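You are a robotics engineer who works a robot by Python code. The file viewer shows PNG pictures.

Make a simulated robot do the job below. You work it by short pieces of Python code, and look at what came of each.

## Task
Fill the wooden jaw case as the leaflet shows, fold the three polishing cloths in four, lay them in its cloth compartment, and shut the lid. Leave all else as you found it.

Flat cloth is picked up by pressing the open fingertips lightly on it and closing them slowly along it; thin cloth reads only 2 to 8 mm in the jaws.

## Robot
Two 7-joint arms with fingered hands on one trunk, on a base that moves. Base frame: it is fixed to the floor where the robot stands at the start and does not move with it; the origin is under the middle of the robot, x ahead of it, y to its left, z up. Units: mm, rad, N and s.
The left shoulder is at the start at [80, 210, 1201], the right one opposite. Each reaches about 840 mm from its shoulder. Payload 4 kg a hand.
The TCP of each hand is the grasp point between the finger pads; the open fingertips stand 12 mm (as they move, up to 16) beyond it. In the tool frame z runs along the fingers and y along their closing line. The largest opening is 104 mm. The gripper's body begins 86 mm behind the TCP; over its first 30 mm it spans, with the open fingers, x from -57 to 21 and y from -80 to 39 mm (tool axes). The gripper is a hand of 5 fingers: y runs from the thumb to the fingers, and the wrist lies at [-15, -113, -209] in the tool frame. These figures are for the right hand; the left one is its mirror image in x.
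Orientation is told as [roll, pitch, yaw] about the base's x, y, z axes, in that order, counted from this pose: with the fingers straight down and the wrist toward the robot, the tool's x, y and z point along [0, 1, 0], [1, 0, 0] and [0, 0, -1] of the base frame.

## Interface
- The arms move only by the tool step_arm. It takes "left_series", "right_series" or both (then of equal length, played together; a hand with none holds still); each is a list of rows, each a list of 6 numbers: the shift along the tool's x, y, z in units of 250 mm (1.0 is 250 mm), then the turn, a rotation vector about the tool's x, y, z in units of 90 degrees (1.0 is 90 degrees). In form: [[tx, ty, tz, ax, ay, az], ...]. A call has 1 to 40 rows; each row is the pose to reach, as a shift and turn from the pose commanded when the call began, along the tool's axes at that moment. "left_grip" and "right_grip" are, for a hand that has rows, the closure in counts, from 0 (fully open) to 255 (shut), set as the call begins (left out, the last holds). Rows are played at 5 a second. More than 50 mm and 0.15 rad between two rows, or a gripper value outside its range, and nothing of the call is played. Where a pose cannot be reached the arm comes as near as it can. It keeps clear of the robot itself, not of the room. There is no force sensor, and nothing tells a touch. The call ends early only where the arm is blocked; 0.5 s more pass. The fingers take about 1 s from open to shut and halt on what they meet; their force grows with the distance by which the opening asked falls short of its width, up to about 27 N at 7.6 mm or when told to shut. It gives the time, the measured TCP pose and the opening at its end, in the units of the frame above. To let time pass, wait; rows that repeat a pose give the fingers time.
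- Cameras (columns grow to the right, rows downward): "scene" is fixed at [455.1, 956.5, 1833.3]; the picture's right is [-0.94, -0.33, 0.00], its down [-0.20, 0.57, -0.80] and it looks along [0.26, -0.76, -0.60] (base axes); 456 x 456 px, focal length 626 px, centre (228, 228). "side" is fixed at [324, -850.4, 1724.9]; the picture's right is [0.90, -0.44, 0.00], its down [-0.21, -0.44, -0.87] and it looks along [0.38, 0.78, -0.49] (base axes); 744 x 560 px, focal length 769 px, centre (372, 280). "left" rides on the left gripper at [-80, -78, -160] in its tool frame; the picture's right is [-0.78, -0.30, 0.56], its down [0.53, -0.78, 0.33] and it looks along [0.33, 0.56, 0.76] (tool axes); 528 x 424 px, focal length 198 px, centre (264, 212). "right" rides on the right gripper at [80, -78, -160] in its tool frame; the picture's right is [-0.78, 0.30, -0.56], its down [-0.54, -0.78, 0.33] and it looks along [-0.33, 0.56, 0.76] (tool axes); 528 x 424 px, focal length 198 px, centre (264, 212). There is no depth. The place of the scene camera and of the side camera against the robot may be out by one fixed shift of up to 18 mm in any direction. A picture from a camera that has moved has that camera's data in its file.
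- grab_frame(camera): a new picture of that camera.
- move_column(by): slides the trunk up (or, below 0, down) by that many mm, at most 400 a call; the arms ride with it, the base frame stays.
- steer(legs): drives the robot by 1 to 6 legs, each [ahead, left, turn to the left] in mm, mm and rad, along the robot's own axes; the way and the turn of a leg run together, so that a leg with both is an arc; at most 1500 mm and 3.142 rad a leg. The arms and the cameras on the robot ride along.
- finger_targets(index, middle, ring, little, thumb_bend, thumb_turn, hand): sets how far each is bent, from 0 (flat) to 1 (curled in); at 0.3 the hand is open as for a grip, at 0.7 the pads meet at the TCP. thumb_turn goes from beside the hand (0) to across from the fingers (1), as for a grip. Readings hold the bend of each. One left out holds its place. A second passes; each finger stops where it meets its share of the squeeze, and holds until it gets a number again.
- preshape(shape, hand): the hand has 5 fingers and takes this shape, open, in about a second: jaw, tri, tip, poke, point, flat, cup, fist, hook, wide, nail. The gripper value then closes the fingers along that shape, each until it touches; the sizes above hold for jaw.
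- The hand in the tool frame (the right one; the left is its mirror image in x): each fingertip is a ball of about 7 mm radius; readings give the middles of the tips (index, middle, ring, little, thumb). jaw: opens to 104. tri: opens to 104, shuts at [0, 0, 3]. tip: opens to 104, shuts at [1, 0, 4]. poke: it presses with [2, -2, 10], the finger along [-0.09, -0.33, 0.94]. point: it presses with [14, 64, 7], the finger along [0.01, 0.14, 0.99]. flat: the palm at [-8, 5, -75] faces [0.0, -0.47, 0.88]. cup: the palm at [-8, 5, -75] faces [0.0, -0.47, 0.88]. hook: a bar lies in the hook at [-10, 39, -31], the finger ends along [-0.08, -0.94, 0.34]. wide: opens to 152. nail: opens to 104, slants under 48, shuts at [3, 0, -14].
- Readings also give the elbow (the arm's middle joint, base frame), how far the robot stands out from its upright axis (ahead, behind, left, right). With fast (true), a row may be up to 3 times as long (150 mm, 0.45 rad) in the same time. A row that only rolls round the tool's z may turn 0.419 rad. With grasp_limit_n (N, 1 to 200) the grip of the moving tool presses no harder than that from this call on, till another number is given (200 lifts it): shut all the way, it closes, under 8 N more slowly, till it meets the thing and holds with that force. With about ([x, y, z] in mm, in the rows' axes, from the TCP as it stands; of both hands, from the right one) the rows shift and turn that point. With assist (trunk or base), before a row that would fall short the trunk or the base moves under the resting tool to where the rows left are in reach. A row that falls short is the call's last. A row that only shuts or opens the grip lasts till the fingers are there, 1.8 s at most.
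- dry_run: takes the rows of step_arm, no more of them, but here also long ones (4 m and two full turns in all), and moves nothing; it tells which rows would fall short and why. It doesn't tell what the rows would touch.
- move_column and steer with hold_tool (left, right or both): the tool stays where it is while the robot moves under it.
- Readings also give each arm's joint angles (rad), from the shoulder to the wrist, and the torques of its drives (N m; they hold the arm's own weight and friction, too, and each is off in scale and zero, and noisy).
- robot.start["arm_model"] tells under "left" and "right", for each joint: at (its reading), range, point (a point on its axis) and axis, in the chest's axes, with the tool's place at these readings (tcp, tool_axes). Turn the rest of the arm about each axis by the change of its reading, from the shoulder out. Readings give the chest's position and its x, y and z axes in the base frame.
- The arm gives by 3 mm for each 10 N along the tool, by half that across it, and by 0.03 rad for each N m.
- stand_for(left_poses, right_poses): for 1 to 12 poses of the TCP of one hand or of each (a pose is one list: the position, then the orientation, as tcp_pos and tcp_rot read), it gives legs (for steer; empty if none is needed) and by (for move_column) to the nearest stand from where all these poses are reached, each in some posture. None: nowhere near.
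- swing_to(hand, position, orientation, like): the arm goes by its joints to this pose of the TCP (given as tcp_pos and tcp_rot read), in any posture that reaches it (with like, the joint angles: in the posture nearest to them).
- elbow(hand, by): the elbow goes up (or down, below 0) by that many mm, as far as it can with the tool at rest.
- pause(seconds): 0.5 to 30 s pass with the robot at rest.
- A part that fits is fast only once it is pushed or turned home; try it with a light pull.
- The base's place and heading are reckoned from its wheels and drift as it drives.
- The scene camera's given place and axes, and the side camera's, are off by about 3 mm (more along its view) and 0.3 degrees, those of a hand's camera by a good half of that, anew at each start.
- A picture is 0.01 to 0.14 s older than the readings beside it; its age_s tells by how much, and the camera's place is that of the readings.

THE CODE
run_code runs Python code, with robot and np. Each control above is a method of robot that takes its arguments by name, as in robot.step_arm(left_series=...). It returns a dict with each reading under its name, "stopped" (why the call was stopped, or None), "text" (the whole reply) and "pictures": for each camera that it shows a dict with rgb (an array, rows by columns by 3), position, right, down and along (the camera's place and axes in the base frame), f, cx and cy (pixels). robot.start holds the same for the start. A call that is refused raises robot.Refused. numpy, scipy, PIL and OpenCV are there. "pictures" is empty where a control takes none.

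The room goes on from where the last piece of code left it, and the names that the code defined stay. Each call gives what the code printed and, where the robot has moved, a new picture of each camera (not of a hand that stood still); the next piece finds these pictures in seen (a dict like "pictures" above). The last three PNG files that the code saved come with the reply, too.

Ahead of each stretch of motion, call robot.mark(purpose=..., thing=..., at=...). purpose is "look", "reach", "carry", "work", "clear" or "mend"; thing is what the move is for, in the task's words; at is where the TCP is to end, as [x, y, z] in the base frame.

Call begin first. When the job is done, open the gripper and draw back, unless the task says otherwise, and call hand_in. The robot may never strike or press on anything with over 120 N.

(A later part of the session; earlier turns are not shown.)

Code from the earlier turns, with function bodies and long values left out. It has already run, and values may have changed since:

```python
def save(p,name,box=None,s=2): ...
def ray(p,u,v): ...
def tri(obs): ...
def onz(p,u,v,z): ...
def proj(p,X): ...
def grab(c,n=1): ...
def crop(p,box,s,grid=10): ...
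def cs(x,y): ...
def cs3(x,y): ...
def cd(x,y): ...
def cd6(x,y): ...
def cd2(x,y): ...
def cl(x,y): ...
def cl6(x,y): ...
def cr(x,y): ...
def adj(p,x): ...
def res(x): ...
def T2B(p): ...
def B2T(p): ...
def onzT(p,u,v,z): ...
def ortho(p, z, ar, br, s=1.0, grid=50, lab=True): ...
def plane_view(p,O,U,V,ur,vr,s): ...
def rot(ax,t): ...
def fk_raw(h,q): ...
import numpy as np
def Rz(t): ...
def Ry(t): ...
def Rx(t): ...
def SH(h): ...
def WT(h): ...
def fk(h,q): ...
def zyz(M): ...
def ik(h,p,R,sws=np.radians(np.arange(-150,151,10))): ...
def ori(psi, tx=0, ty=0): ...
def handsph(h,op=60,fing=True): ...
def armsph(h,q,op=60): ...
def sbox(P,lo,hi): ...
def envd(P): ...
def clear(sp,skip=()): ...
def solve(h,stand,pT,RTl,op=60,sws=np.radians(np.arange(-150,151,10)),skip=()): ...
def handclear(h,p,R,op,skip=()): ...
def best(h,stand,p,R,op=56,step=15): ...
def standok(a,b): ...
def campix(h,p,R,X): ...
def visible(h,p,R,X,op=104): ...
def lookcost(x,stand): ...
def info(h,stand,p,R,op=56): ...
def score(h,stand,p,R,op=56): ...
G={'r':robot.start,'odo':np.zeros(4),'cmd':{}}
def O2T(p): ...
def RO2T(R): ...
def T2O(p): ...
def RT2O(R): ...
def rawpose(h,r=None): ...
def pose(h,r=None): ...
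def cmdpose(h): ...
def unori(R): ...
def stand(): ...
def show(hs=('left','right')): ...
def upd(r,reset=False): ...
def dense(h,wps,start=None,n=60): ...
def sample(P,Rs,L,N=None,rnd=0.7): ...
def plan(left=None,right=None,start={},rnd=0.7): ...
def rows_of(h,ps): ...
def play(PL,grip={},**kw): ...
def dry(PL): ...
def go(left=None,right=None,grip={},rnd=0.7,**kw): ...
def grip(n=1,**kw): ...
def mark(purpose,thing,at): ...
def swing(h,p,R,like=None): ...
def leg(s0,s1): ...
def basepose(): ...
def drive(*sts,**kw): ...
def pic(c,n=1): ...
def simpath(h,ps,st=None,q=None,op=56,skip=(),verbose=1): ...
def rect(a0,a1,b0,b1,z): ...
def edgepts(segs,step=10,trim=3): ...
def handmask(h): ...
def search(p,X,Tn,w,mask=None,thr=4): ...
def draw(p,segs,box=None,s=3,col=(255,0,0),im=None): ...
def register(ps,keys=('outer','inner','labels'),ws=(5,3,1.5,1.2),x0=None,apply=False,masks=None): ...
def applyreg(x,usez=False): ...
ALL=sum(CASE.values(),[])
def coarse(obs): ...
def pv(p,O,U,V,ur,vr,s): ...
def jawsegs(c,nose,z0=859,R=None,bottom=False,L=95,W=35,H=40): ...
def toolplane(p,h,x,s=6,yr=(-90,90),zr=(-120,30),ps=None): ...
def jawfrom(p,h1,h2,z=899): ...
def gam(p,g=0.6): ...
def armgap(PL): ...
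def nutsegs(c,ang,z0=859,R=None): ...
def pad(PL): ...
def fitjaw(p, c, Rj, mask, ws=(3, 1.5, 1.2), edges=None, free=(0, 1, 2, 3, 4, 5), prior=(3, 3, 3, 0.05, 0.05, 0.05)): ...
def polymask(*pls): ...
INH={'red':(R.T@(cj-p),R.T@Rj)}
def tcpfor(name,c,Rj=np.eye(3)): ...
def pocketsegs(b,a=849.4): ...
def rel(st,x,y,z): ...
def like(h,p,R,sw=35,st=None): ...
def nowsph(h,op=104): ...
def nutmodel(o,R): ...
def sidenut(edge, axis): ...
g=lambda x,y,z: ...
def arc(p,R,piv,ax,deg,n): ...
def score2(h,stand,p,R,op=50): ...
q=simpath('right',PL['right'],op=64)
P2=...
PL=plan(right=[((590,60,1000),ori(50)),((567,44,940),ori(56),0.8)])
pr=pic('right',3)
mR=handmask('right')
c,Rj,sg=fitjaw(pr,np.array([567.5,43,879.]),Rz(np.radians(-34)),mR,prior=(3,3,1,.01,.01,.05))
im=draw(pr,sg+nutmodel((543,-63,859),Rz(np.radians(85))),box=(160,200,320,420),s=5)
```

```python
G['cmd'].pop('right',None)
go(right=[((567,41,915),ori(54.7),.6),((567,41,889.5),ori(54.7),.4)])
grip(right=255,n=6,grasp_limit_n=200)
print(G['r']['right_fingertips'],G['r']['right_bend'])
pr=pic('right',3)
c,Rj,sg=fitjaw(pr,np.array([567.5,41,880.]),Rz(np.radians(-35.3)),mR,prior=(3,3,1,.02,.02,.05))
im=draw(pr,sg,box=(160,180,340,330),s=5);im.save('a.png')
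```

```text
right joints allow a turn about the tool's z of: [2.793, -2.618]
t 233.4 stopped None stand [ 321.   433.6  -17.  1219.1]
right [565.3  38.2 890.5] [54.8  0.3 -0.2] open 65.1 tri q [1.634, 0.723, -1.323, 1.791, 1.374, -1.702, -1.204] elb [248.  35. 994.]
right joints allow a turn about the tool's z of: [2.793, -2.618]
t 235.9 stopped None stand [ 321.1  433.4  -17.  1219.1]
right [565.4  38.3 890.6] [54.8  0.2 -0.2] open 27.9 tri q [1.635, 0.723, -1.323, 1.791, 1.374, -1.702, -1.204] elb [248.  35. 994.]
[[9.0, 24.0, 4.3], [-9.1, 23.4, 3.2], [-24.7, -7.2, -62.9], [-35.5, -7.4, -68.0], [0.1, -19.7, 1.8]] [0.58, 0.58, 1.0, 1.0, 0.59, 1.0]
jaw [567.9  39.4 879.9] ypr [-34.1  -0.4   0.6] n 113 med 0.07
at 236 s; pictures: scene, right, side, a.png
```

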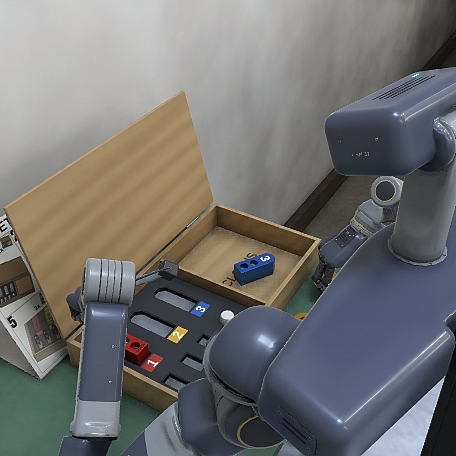

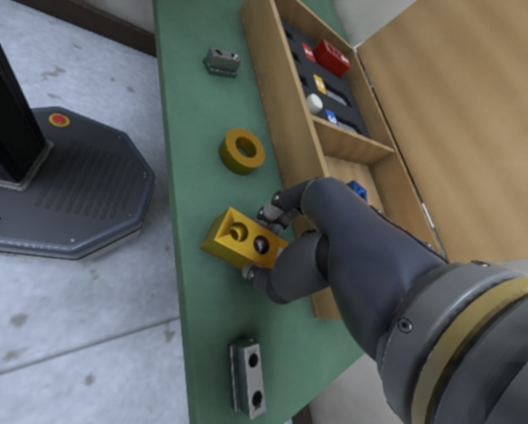

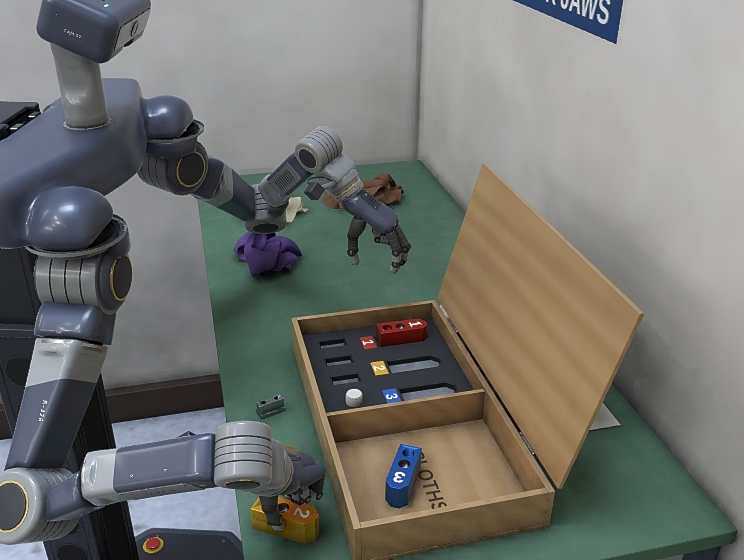

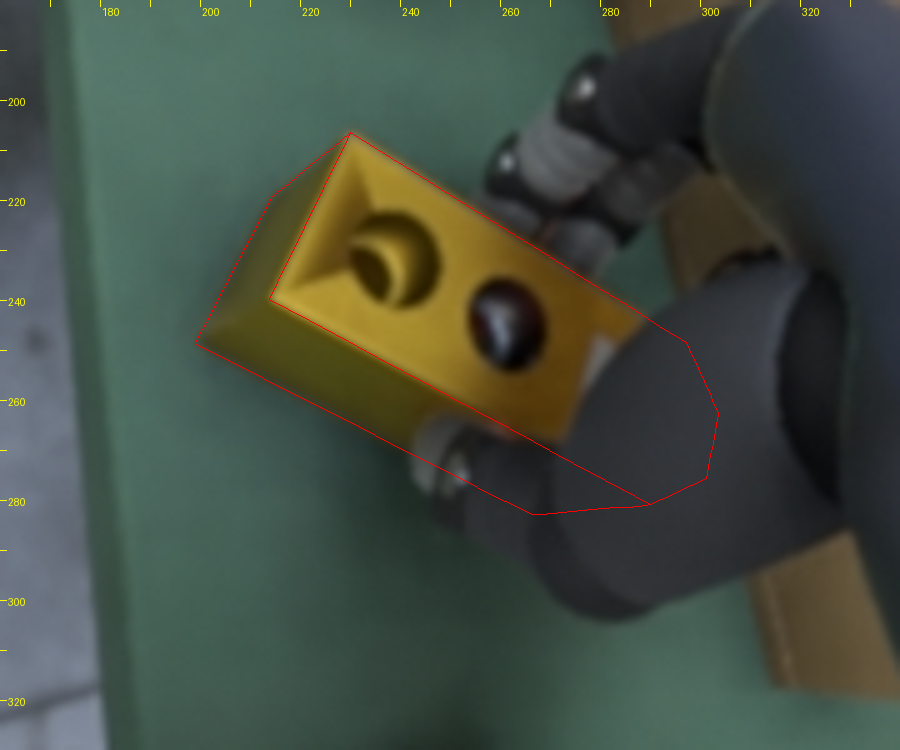

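```python
def setinh(name,h,c,Rj):
    p,R=pose(h);INH[name]=(R.T@(c-p),R.T@Rj);print('inh',INH[name][0].round(1))
Rj=Rz(np.radians(-34.3));setinh('yel','right',c,Rj)
pH,RH=tcpfor('yel',(849.4,342.9,921));print(pH,unori(RH))
mark('carry','yellow jaw',pH-[0,0,20])
p0,R0=cmdpose('right')
PL=plan(right=[(p0+[0,0,20],R0,.3),(p0+[0,0,88],R0,.6),((700,170,985),ori(72),.8),(pH+[-6,-6,40],RH,.8),(pH,RH,.4)])
play(PL);show(['right']);print(G['r']['right_fingertips'])
pr=pic('right',3);pl=pic('left',3)
xr=register([pr],masks=[mR]);xl=register([pl],masks=[handmask('left')])
p,R=pose('right');c,Rj,sg=fitjaw(pr,p+R@INH['yel'][0],R@INH['yel'][1],mR,prior=(3,3,1,.02,.02,.05))
draw(pr,sg+pocketsegs(342.9)+ALL,box=(140,150,340,330),s=5).save('a.png')
draw(pl,sg+pocketsegs(342.9)+ALL,box=(280,80,480,280),s=5).save('b.png')
```

```text
inh [-1.4  2.4 10.7]
[847.927 340.529 931.663] [89.105  0.229 -0.172]
right joints allow a turn about the tool's z of: [2.793, -0.698]
t 240.9 stopped None stand [ 323.8  434.7  -17.  1218.7]
right [848.1 338.6 931.2] [89.2  0.7 -0.2] open 27.1 tri q [0.065, 1.216, -1.119, 0.869, 1.592, -1.4, -1.182] elb [ 588.   98. 1105.]
[[7.9, 23.1, 4.1], [-9.0, 23.3, 2.4], [-25.7, -4.3, -66.1], [-36.4, -5.1, -70.8], [0.6, -21.0, 2.5]]
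case seen shifted by [ 0.87 -1.88  1.03  2.28] n 126 med 0.2
case seen shifted by [0.82 1.53 2.21 3.97] n 143 med 0.2
jaw [849.1 337.3 919.9] ypr [-1.4 -0.1  0. ] n 111 med 0.11
at 241 s; pictures: scene, right, side, a.png, b.png
```

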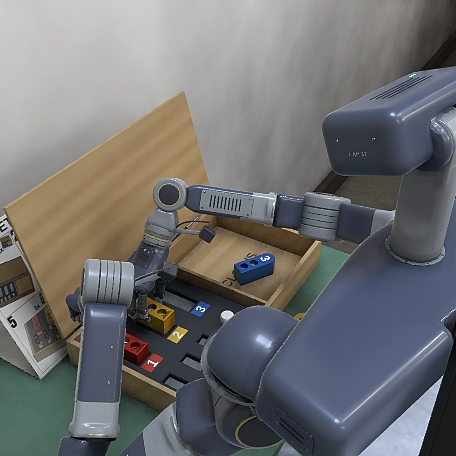

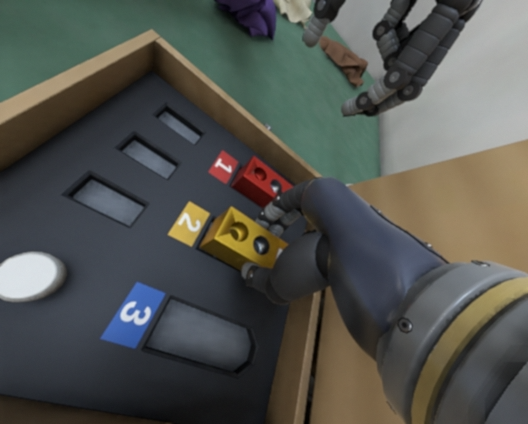

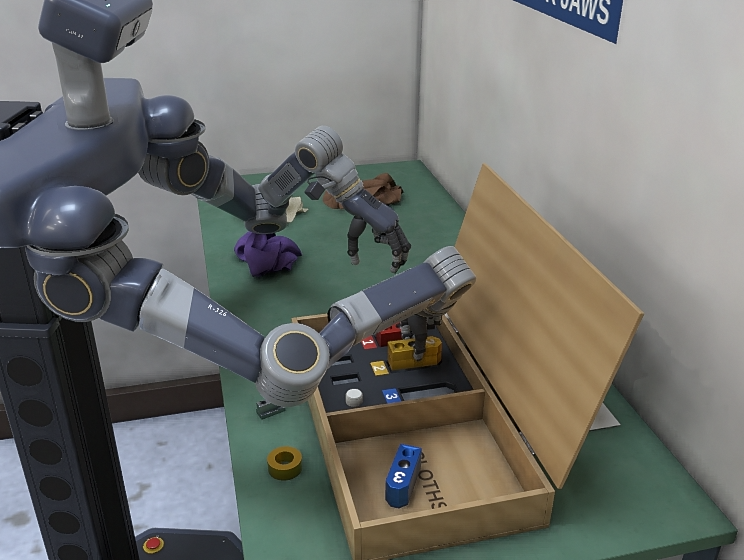

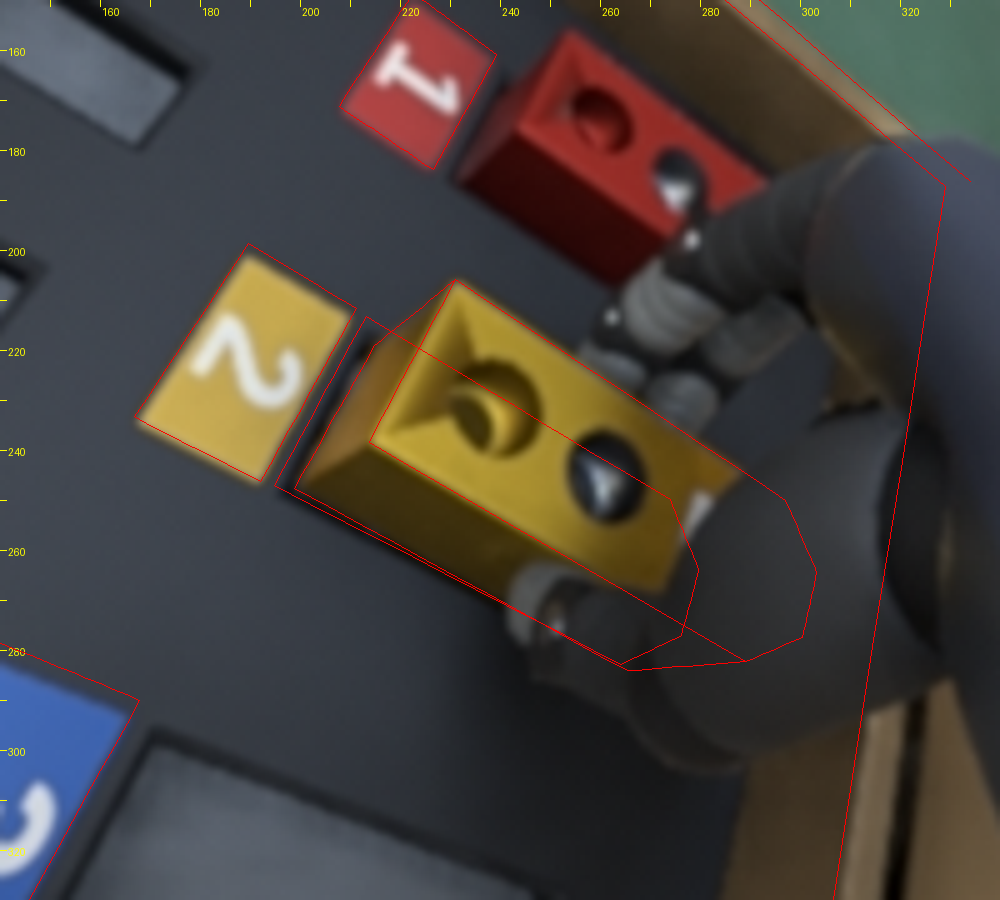

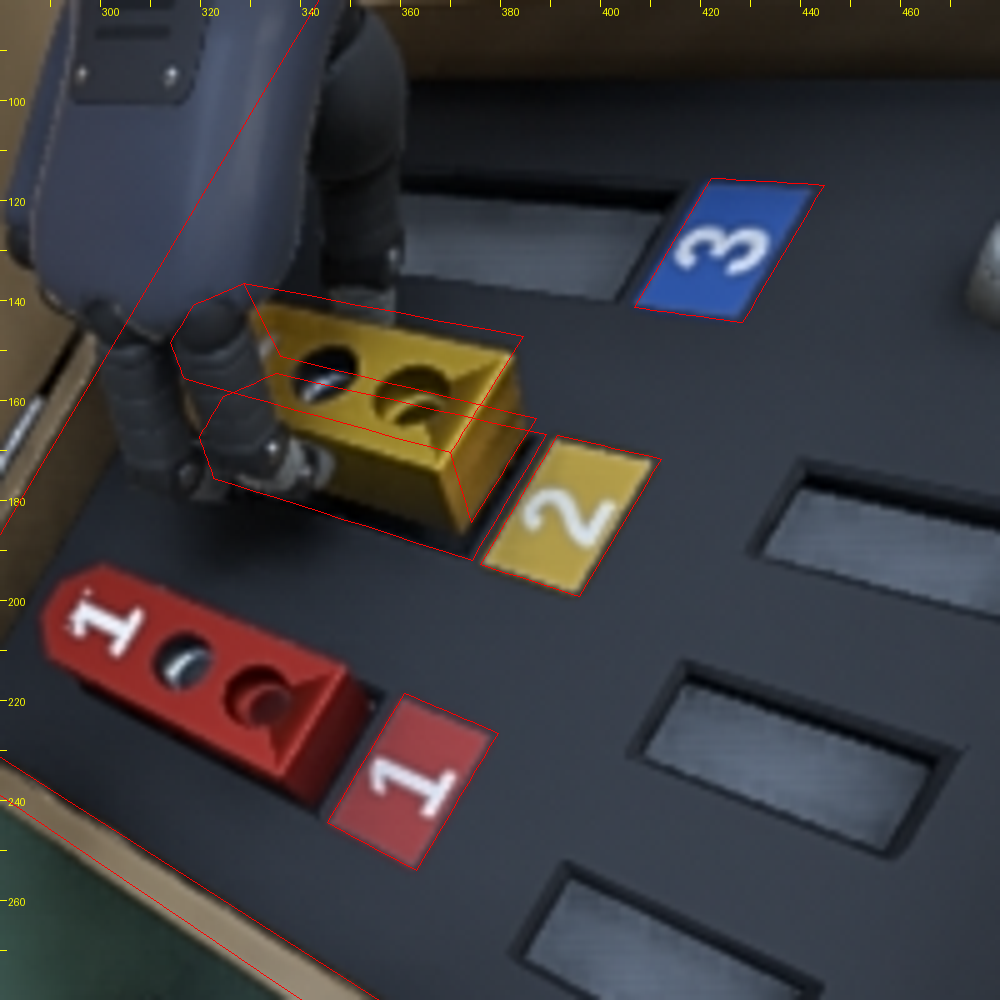

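```python
m=np.zeros((424,528),bool);m[:,:346]=True;m[:147,:362]=True
c2,Rj2,sg2=fitjaw(pl,c+[0.8,4.5,1],Rj,m,prior=(3,3,.5,.01,.01,.03))
def seen_pt(x,P):
    c0=np.array([790,220,900.]);return (np.array(P,float)-c0)@Rz(x[3]/1000).T+c0+x[:3]
print('right: need',(seen_pt(xr,(849.4,342.9,901))-c).round(1),'left: need',(seen_pt(xl,(849.4,342.9,901))-c2).round(1))
draw(pl,sg2,box=(300,120,420,210),s=8).save('a.png')
```

```text
jaw [849.  342.7 920.8] ypr [-1.3 -0.9 -0.3] n 81 med 0.06
right: need [  0.9   3.8 -17.9] left: need [  0.8   2.  -17.6]
at 241 s; pictures: a.png
```

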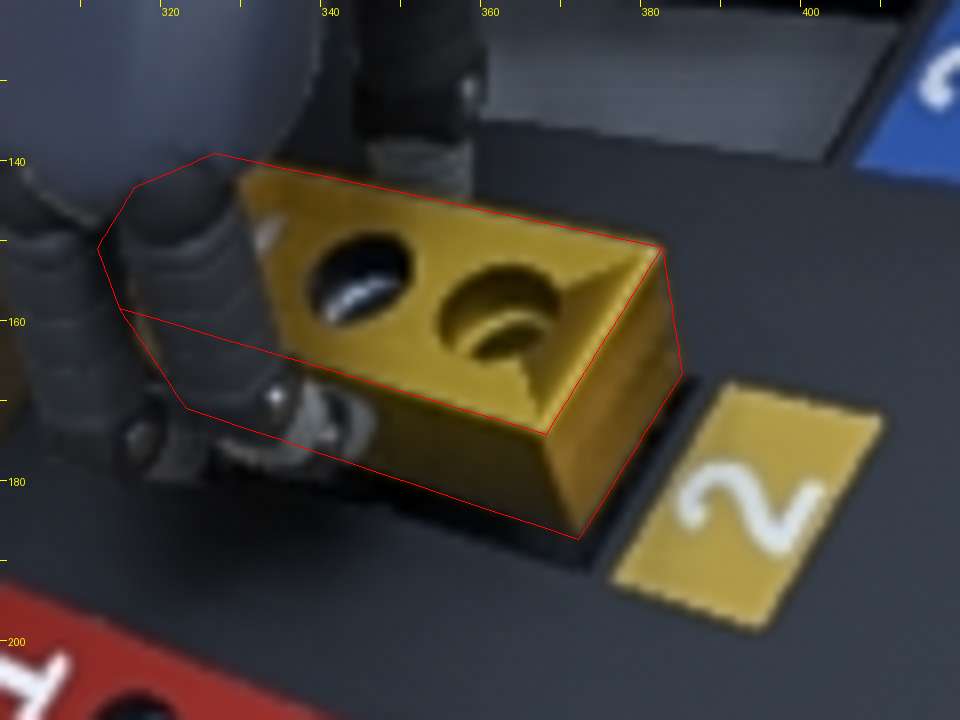

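```python
def nudge(h,steps,**kw):
    # steps: list of (dxyz, dyaw_deg, speed) relative to the current commanded pose
    G['cmd'].pop(h,None);p,R=cmdpose(h)
    return go(**{h:[(p+np.array(d,float),Rz(np.radians(y))@R,v) for d,y,v in steps]},**kw)
nudge('right',[((0.8,3.0,-3),1.4,.12),((0.8,3.0,-18.8),1.4,.15)])
print(G['r']['right_fingertips'])
pr=pic('right',3);pl=pic('left',3)
xl=register([pl],masks=[handmask('left')])
m=np.zeros((424,528),bool);m[:,:350]=True;m[:152,:366]=True
c2,Rj2,sg2=fitjaw(pl,seen_pt(xl,(849.4,342.9,901)),np.eye(3),m,prior=(3,3,3,.01,.01,.03));print(c2-seen_pt(xl,(849.4,342.9,901)))
draw(pl,jawsegs(seen_pt(xl,(849.4,342.9,901)),0,881+xl[2])+jawsegs(seen_pt(xl,(849.4,428.6,901)),0,881+xl[2]),box=(280,120,420,250),s=7).save('a.png')
```

```text
right joints allow a turn about the tool's z of: [2.618, -0.524]
t 242.3 stopped None stand [ 322.9  435.3  -17.  1218.7]
right [849.1 342.6 914.4] [90.2  0.5 -0.4] open 27.3 tri q [0.042, 1.194, -1.115, 0.822, 1.585, -1.382, -1.237] elb [ 589.  101. 1100.]
[[8.5, 22.2, 3.9], [-9.0, 23.3, 2.4], [-25.7, -4.3, -66.1], [-36.4, -5.1, -70.8], [0.4, -21.5, 3.1]]
case seen shifted by [0.77 0.2  2.19 3.21] n 139 med 0.19
jaw [851.6 342.2 900.7] ypr [ 0.5 -0.  -1.2] n 85 med 0.09
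[ 1.81  -1.065 -2.457]
at 242 s; pictures: scene, right, side, a.png
```

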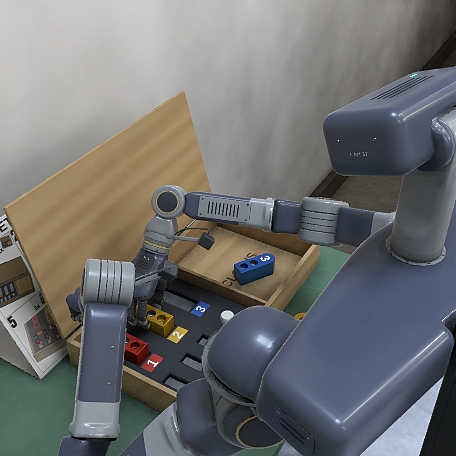

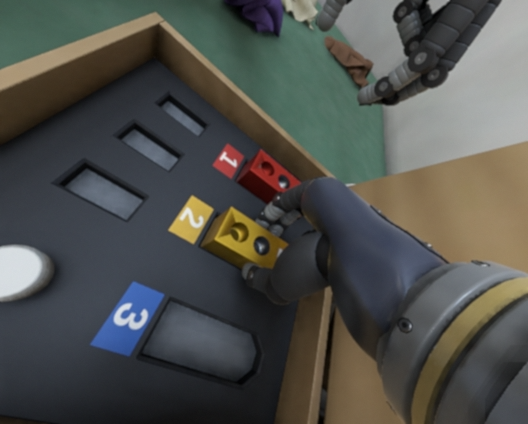

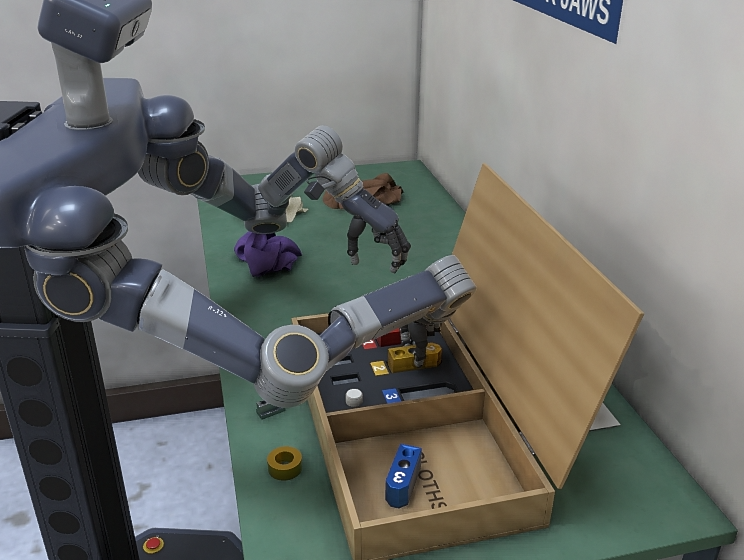

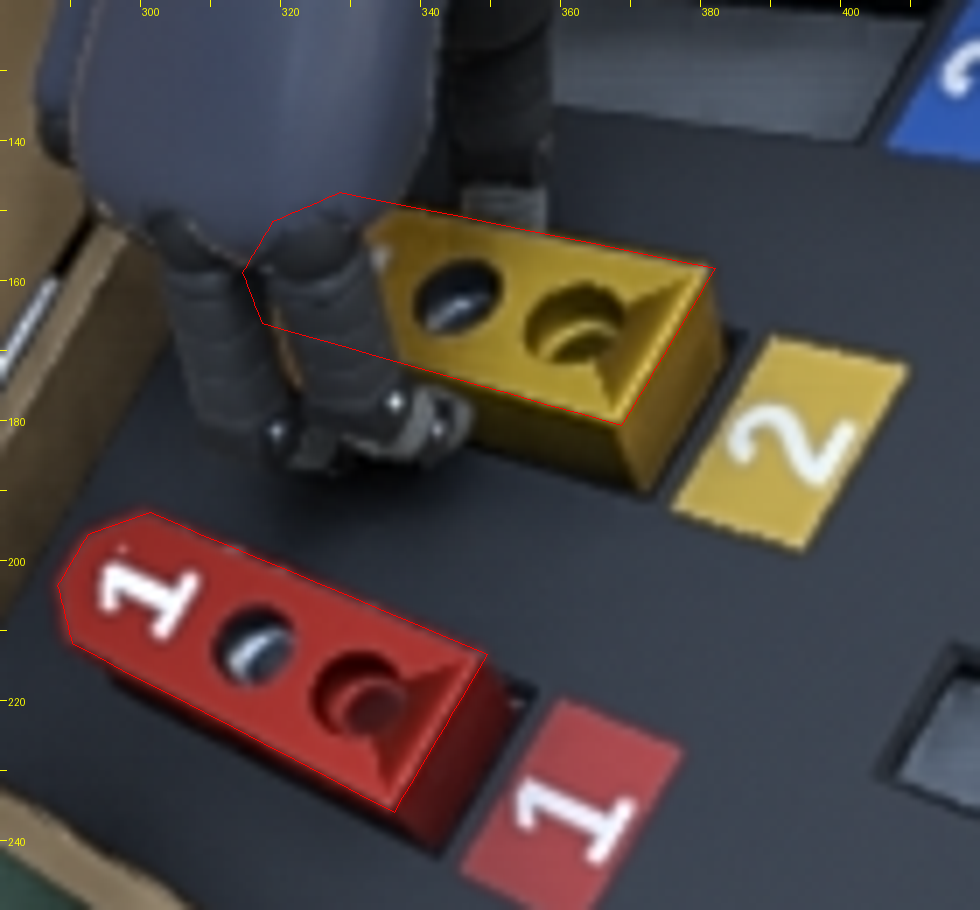

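```python
p,R=cmdpose('right');mark('clear','yellow jaw',p+[0,0,55])
PLb=plan(right=[(p+[0,0,25],R,.5),(p+[-10,-10,65],R,.8),((770,130,985),ori(15)),((751,76,950),ori(-32),.9)])
q=simpath('right',PLb['right'],op=60)
grip(right=125,n=2)
mark('reach','blue jaw',(751,76,899))
play({'right':PLb['right'][:3]})
play({'right':PLb['right'][3:]},{'right':95});show(['right'])
pr=pic('right',3);xr=register([pr],masks=[mR])
c,Rj,sg=fitjaw(pr,seen_pt(xr,(751,76,889)),Rz(np.radians(238)),mR,prior=(3,3,1,.01,.01,.05))
draw(pr,sg+ALL,box=(160,180,340,330),s=5).save('a.png')
```

```text
right rows 21 clear (14.8, 'case', 0, 0) margin (0.45, 6, 20) end sw 57 [ 0.9   1.   -1.36  1.86  0.5  -1.55  0.98]
right joints allow a turn about the tool's z of: [2.618, -0.524]
t 244.0 stopped None stand [ 323.6  435.7  -17.  1218.6]
right [849.8 341.4 911.8] [90.2  0.5 -0.3] open 53.4 tri q [0.04, 1.19, -1.115, 0.819, 1.583, -1.379, -1.241] elb [ 587.  104. 1103.]
right joints allow a turn about the tool's z of: [3.665, -0.698]
right joints allow a turn about the tool's z of: [2.094, -3.665]
t 249.8 stopped None stand [ 322.9  434.2  -17.  1218.9]
right [750.   75.4 949.3] [-32.4   0.2   0.4] open 63.7 tri q [0.881, 0.923, -1.285, 1.862, 0.442, -1.592, 0.916] elb [ 407.  -16. 1035.]
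case seen shifted by [-1.38  1.37  3.18  0.31] n 93 med 0.08
jaw [749.2  75.6 888.1] ypr [-120.9   -0.2    1. ] n 133 med 0.08
at 250 s; pictures: scene, right, side, a.png
```

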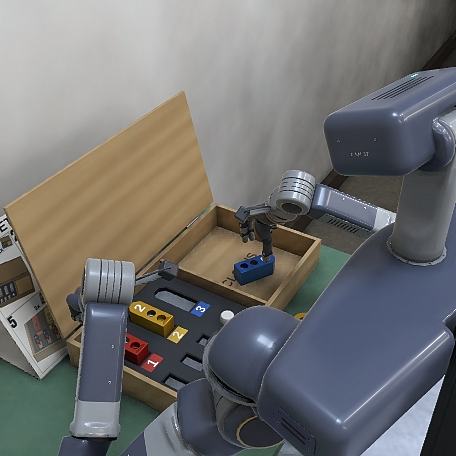

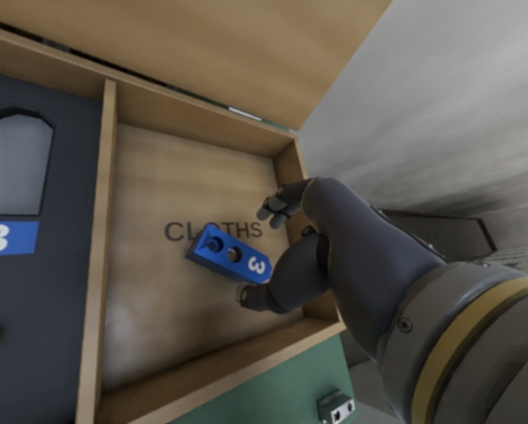

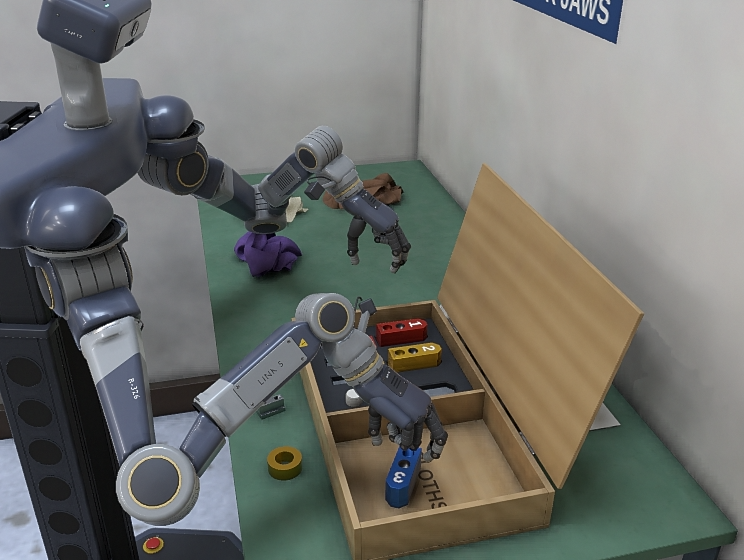

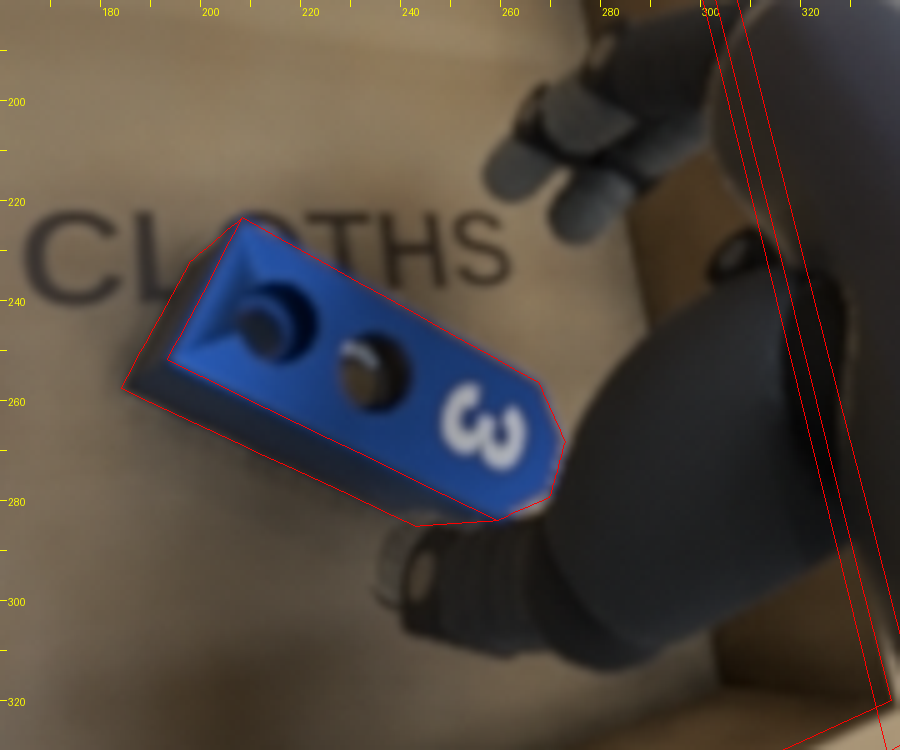

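```python
G['cmd'].pop('right',None)
go(right=[((749.2,75.6,925),ori(-31),.6),((749.2,75.6,898.5),ori(-31),.4)])
grip(right=255,n=6)
print(G['r']['right_fingertips'],G['r']['right_bend'])
pr=pic('right',3)
c,Rj,sg=fitjaw(pr,c,Rz(np.radians(-121)),mR,prior=(3,3,1,.02,.02,.05))
im=draw(pr,sg,box=(160,180,340,330),s=5);im.save('a.png')
setinh('blue','right',c,Rj)
pH,RH=tcpfor('blue',(850.2,256.5,921));print(pH,unori(RH))
p0,R0=cmdpose('right')
PL=plan(right=[(p0+[0,0,20],R0,.3),(p0+[0,0,70],R0,.6),((790,160,985),ori(25),.8),(pH+[-4,-4,45],Rz(-.08)@RH,.8),(pH,RH,.4)])
simpath('right',PL['right'],op=30);dry(PL)
```

```text
right joints allow a turn about the tool's z of: [0.873, -3.665]
t 251.1 stopped None stand [ 323.3  434.2  -17.  1220.2]
right [749.3  75.5 897.8] [-30.9   0.1  -0.4] open 63.7 tri q [0.948, 0.834, -1.417, 1.81, 0.347, -1.449, 0.902] elb [ 389.   -5. 1015.]
right joints allow a turn about the tool's z of: [0.873, -3.665]
t 253.8 stopped None stand [ 323.5  434.3  -17.  1220.2]
right [750.9  76.7 899. ] [-30.9   0.1  -0.2] open 26.8 tri q [0.946, 0.834, -1.417, 1.81, 0.347, -1.449, 0.902] elb [ 389.   -5. 1015.]
[[8.3, 21.4, 4.2], [-8.0, 21.5, 3.3], [-25.8, -6.2, -65.4], [-35.8, -5.5, -69.8], [0.3, -22.3, 3.2]] [0.58, 0.59, 1.0, 1.0, 0.59, 1.0]
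jaw [749.2  76.1 887. ] ypr [-120.9   -0.2    1.2] n 111 med 0.08
inh [-1.3 -1.1 12. ]
[848.886 257.884 932.931] [89.956  1.298 -0.047]
right rows 27 clear (22.7, 'case', 0, 0) margin (0.4, 6, 3) end sw 51 [ 0.16  1.18 -0.98  0.82  1.5  -1.55 -1.34]
['every row is in reach']
at 254 s; pictures: scene, right, side, a.png
```

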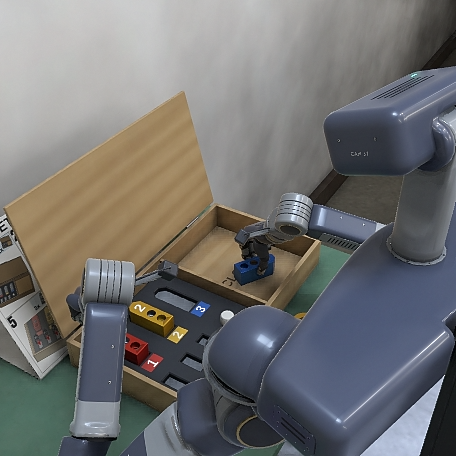

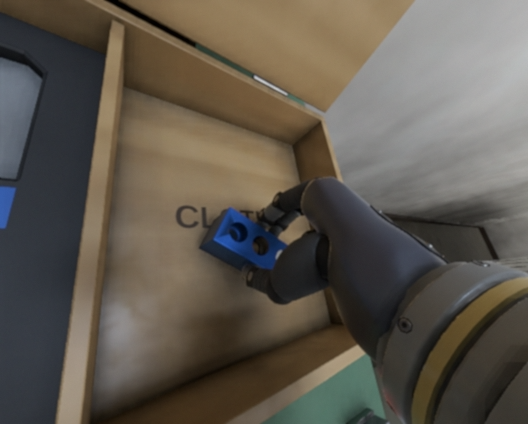

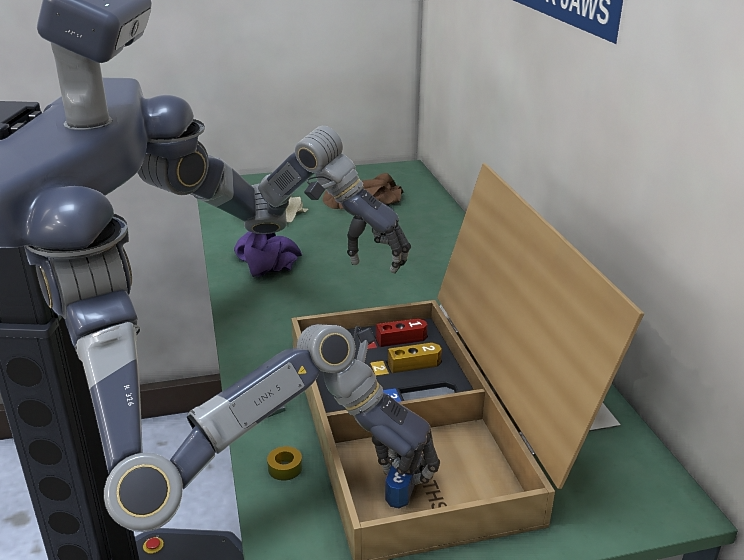

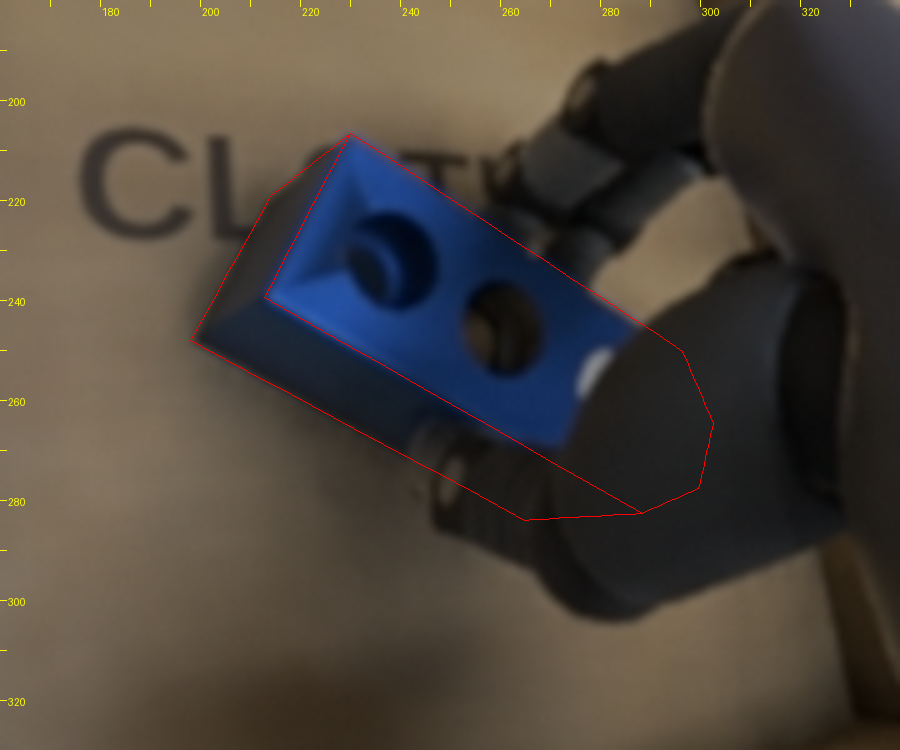

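```python
RH=ori(90,0.4,0);pH=np.array([849.2,257.5,932.])
mark('carry','blue jaw',pH-[0,0,20])
PL=plan(right=[(p0+[0,0,20],R0,.3),(p0+[0,0,70],R0,.6),((790,160,985),ori(25),.8),(pH+[-4,-4,45],Rz(-.08)@RH,.8),(pH,RH,.4)])
play(PL);show(['right']);print(G['r']['right_fingertips'])
pr=pic('right',3);pl=pic('left',3)
xr=register([pr],masks=[mR]);xl=register([pl],masks=[handmask('left')])
p,R=pose('right');c,Rj,sg=fitjaw(pr,p+R@INH['blue'][0],R@INH['blue'][1],mR,prior=(3,3,1,.02,.02,.05))
print('right: need',(seen_pt(xr,(849.4,257.2,901))-c).round(1))
draw(pr,sg+pocketsegs(257.2)+ALL,box=(140,150,340,330),s=5).save('a.png')
draw(pl,sg+pocketsegs(257.2)+ALL,box=(310,60,480,200),s=6).save('b.png')
```

```text
right joints allow a turn about the tool's z of: [3.84, -0.524]
t 259.8 stopped None stand [ 323.5  434.7  -17.  1219.3]
right [850.1 259.8 930.1] [90.2  0.6  0.1] open 25.8 tri q [0.185, 1.227, -1.105, 0.81, 1.621, -1.497, -1.347] elb [ 575.   64. 1111.]
[[9.0, 20.2, 4.1], [-8.0, 21.5, 3.3], [-25.1, -3.7, -65.5], [-37.4, -5.4, -70.3], [0.3, -22.3, 3.2]]
case seen shifted by [ 0.77 -0.35  2.2   3.23] n 155 med 0.18
case seen shifted by [ 1.93 -0.37  2.75  4.82] n 143 med 0.19
jaw [850.9 257.3 915.1] ypr [ 1.  -2.6 -0.5] n 113 med 0.13
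right: need [ -0.8  -0.3 -11.9]
at 260 s; pictures: scene, right, side, a.png, b.png
```

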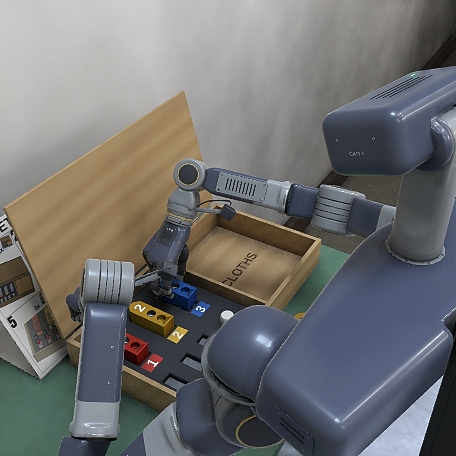

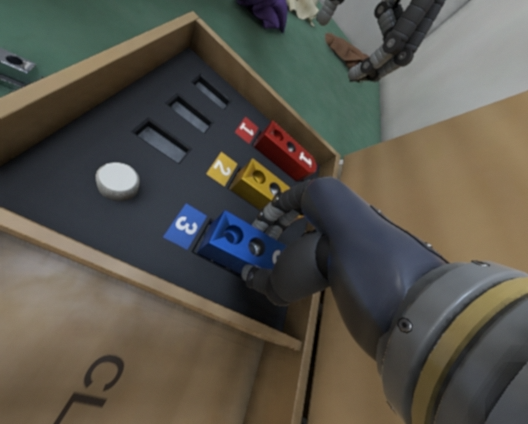

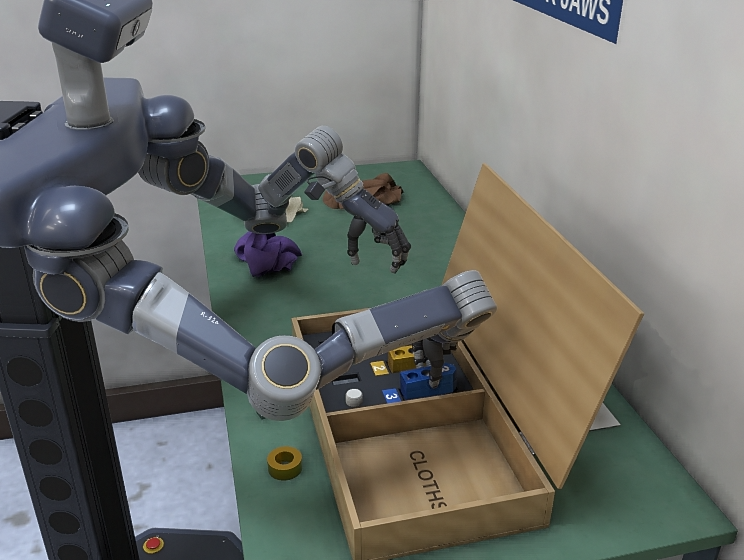

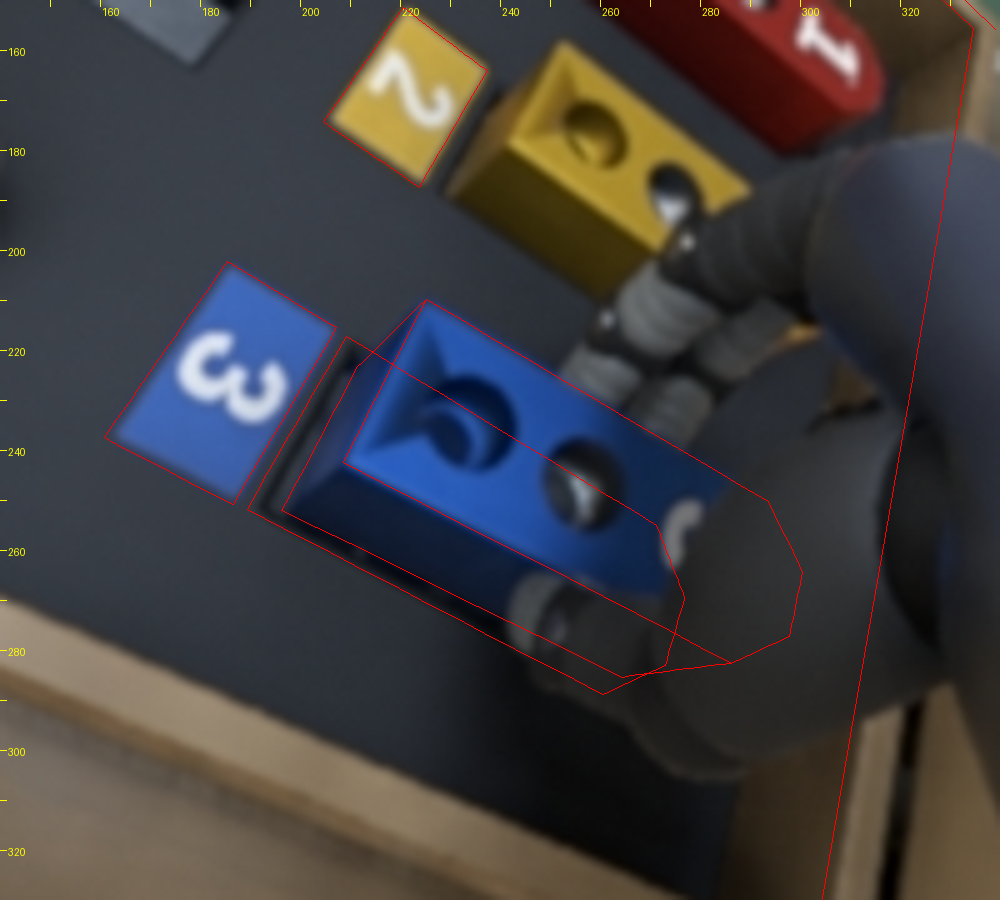

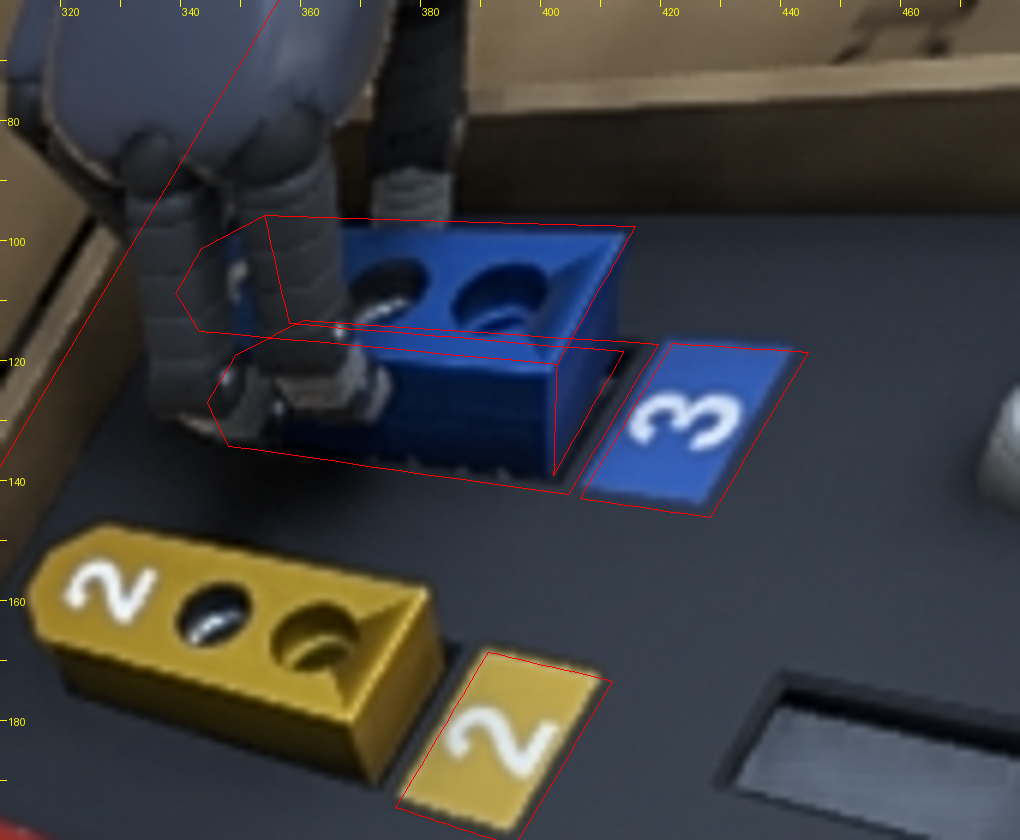

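```python
G['cmd'].pop('right',None);p,R=cmdpose('right');R2=Rz(np.radians(-0.7))@Ry(np.radians(2))@R
go(right=[(p+[-0.3,-0.3,-2],R2,.15),(p+[-0.3,-0.3,-14.5],R2,.15)])
print(G['r']['right_fingertips'])
pl=pic('left',3);xl=register([pl],masks=[handmask('left')])
draw(pl,sum([jawsegs(seen_pt(xl,(849.4,b,901)),0,881+xl[2]) for b in(257.2,342.9,428.6)],[]),box=(280,80,440,250),s=6).save('a.png')
```

```text
right joints allow a turn about the tool's z of: [3.665, -0.524]
t 261.1 stopped None stand [ 322.1  435.   -17.  1218.8]
right [849.3 257.3 919.5] [89.5  0.5  1.9] open 26.0 tri q [0.161, 1.22, -1.101, 0.747, 1.623, -1.506, -1.367] elb [ 580.   70. 1108.]
[[8.1, 19.9, 3.6], [-8.0, 21.5, 3.3], [-25.1, -3.7, -65.5], [-37.4, -5.4, -70.3], [0.3, -22.3, 3.2]]
case seen shifted by [1.37 0.52 1.09 2.56] n 144 med 0.2
at 261 s; pictures: scene, right, side, a.png
```

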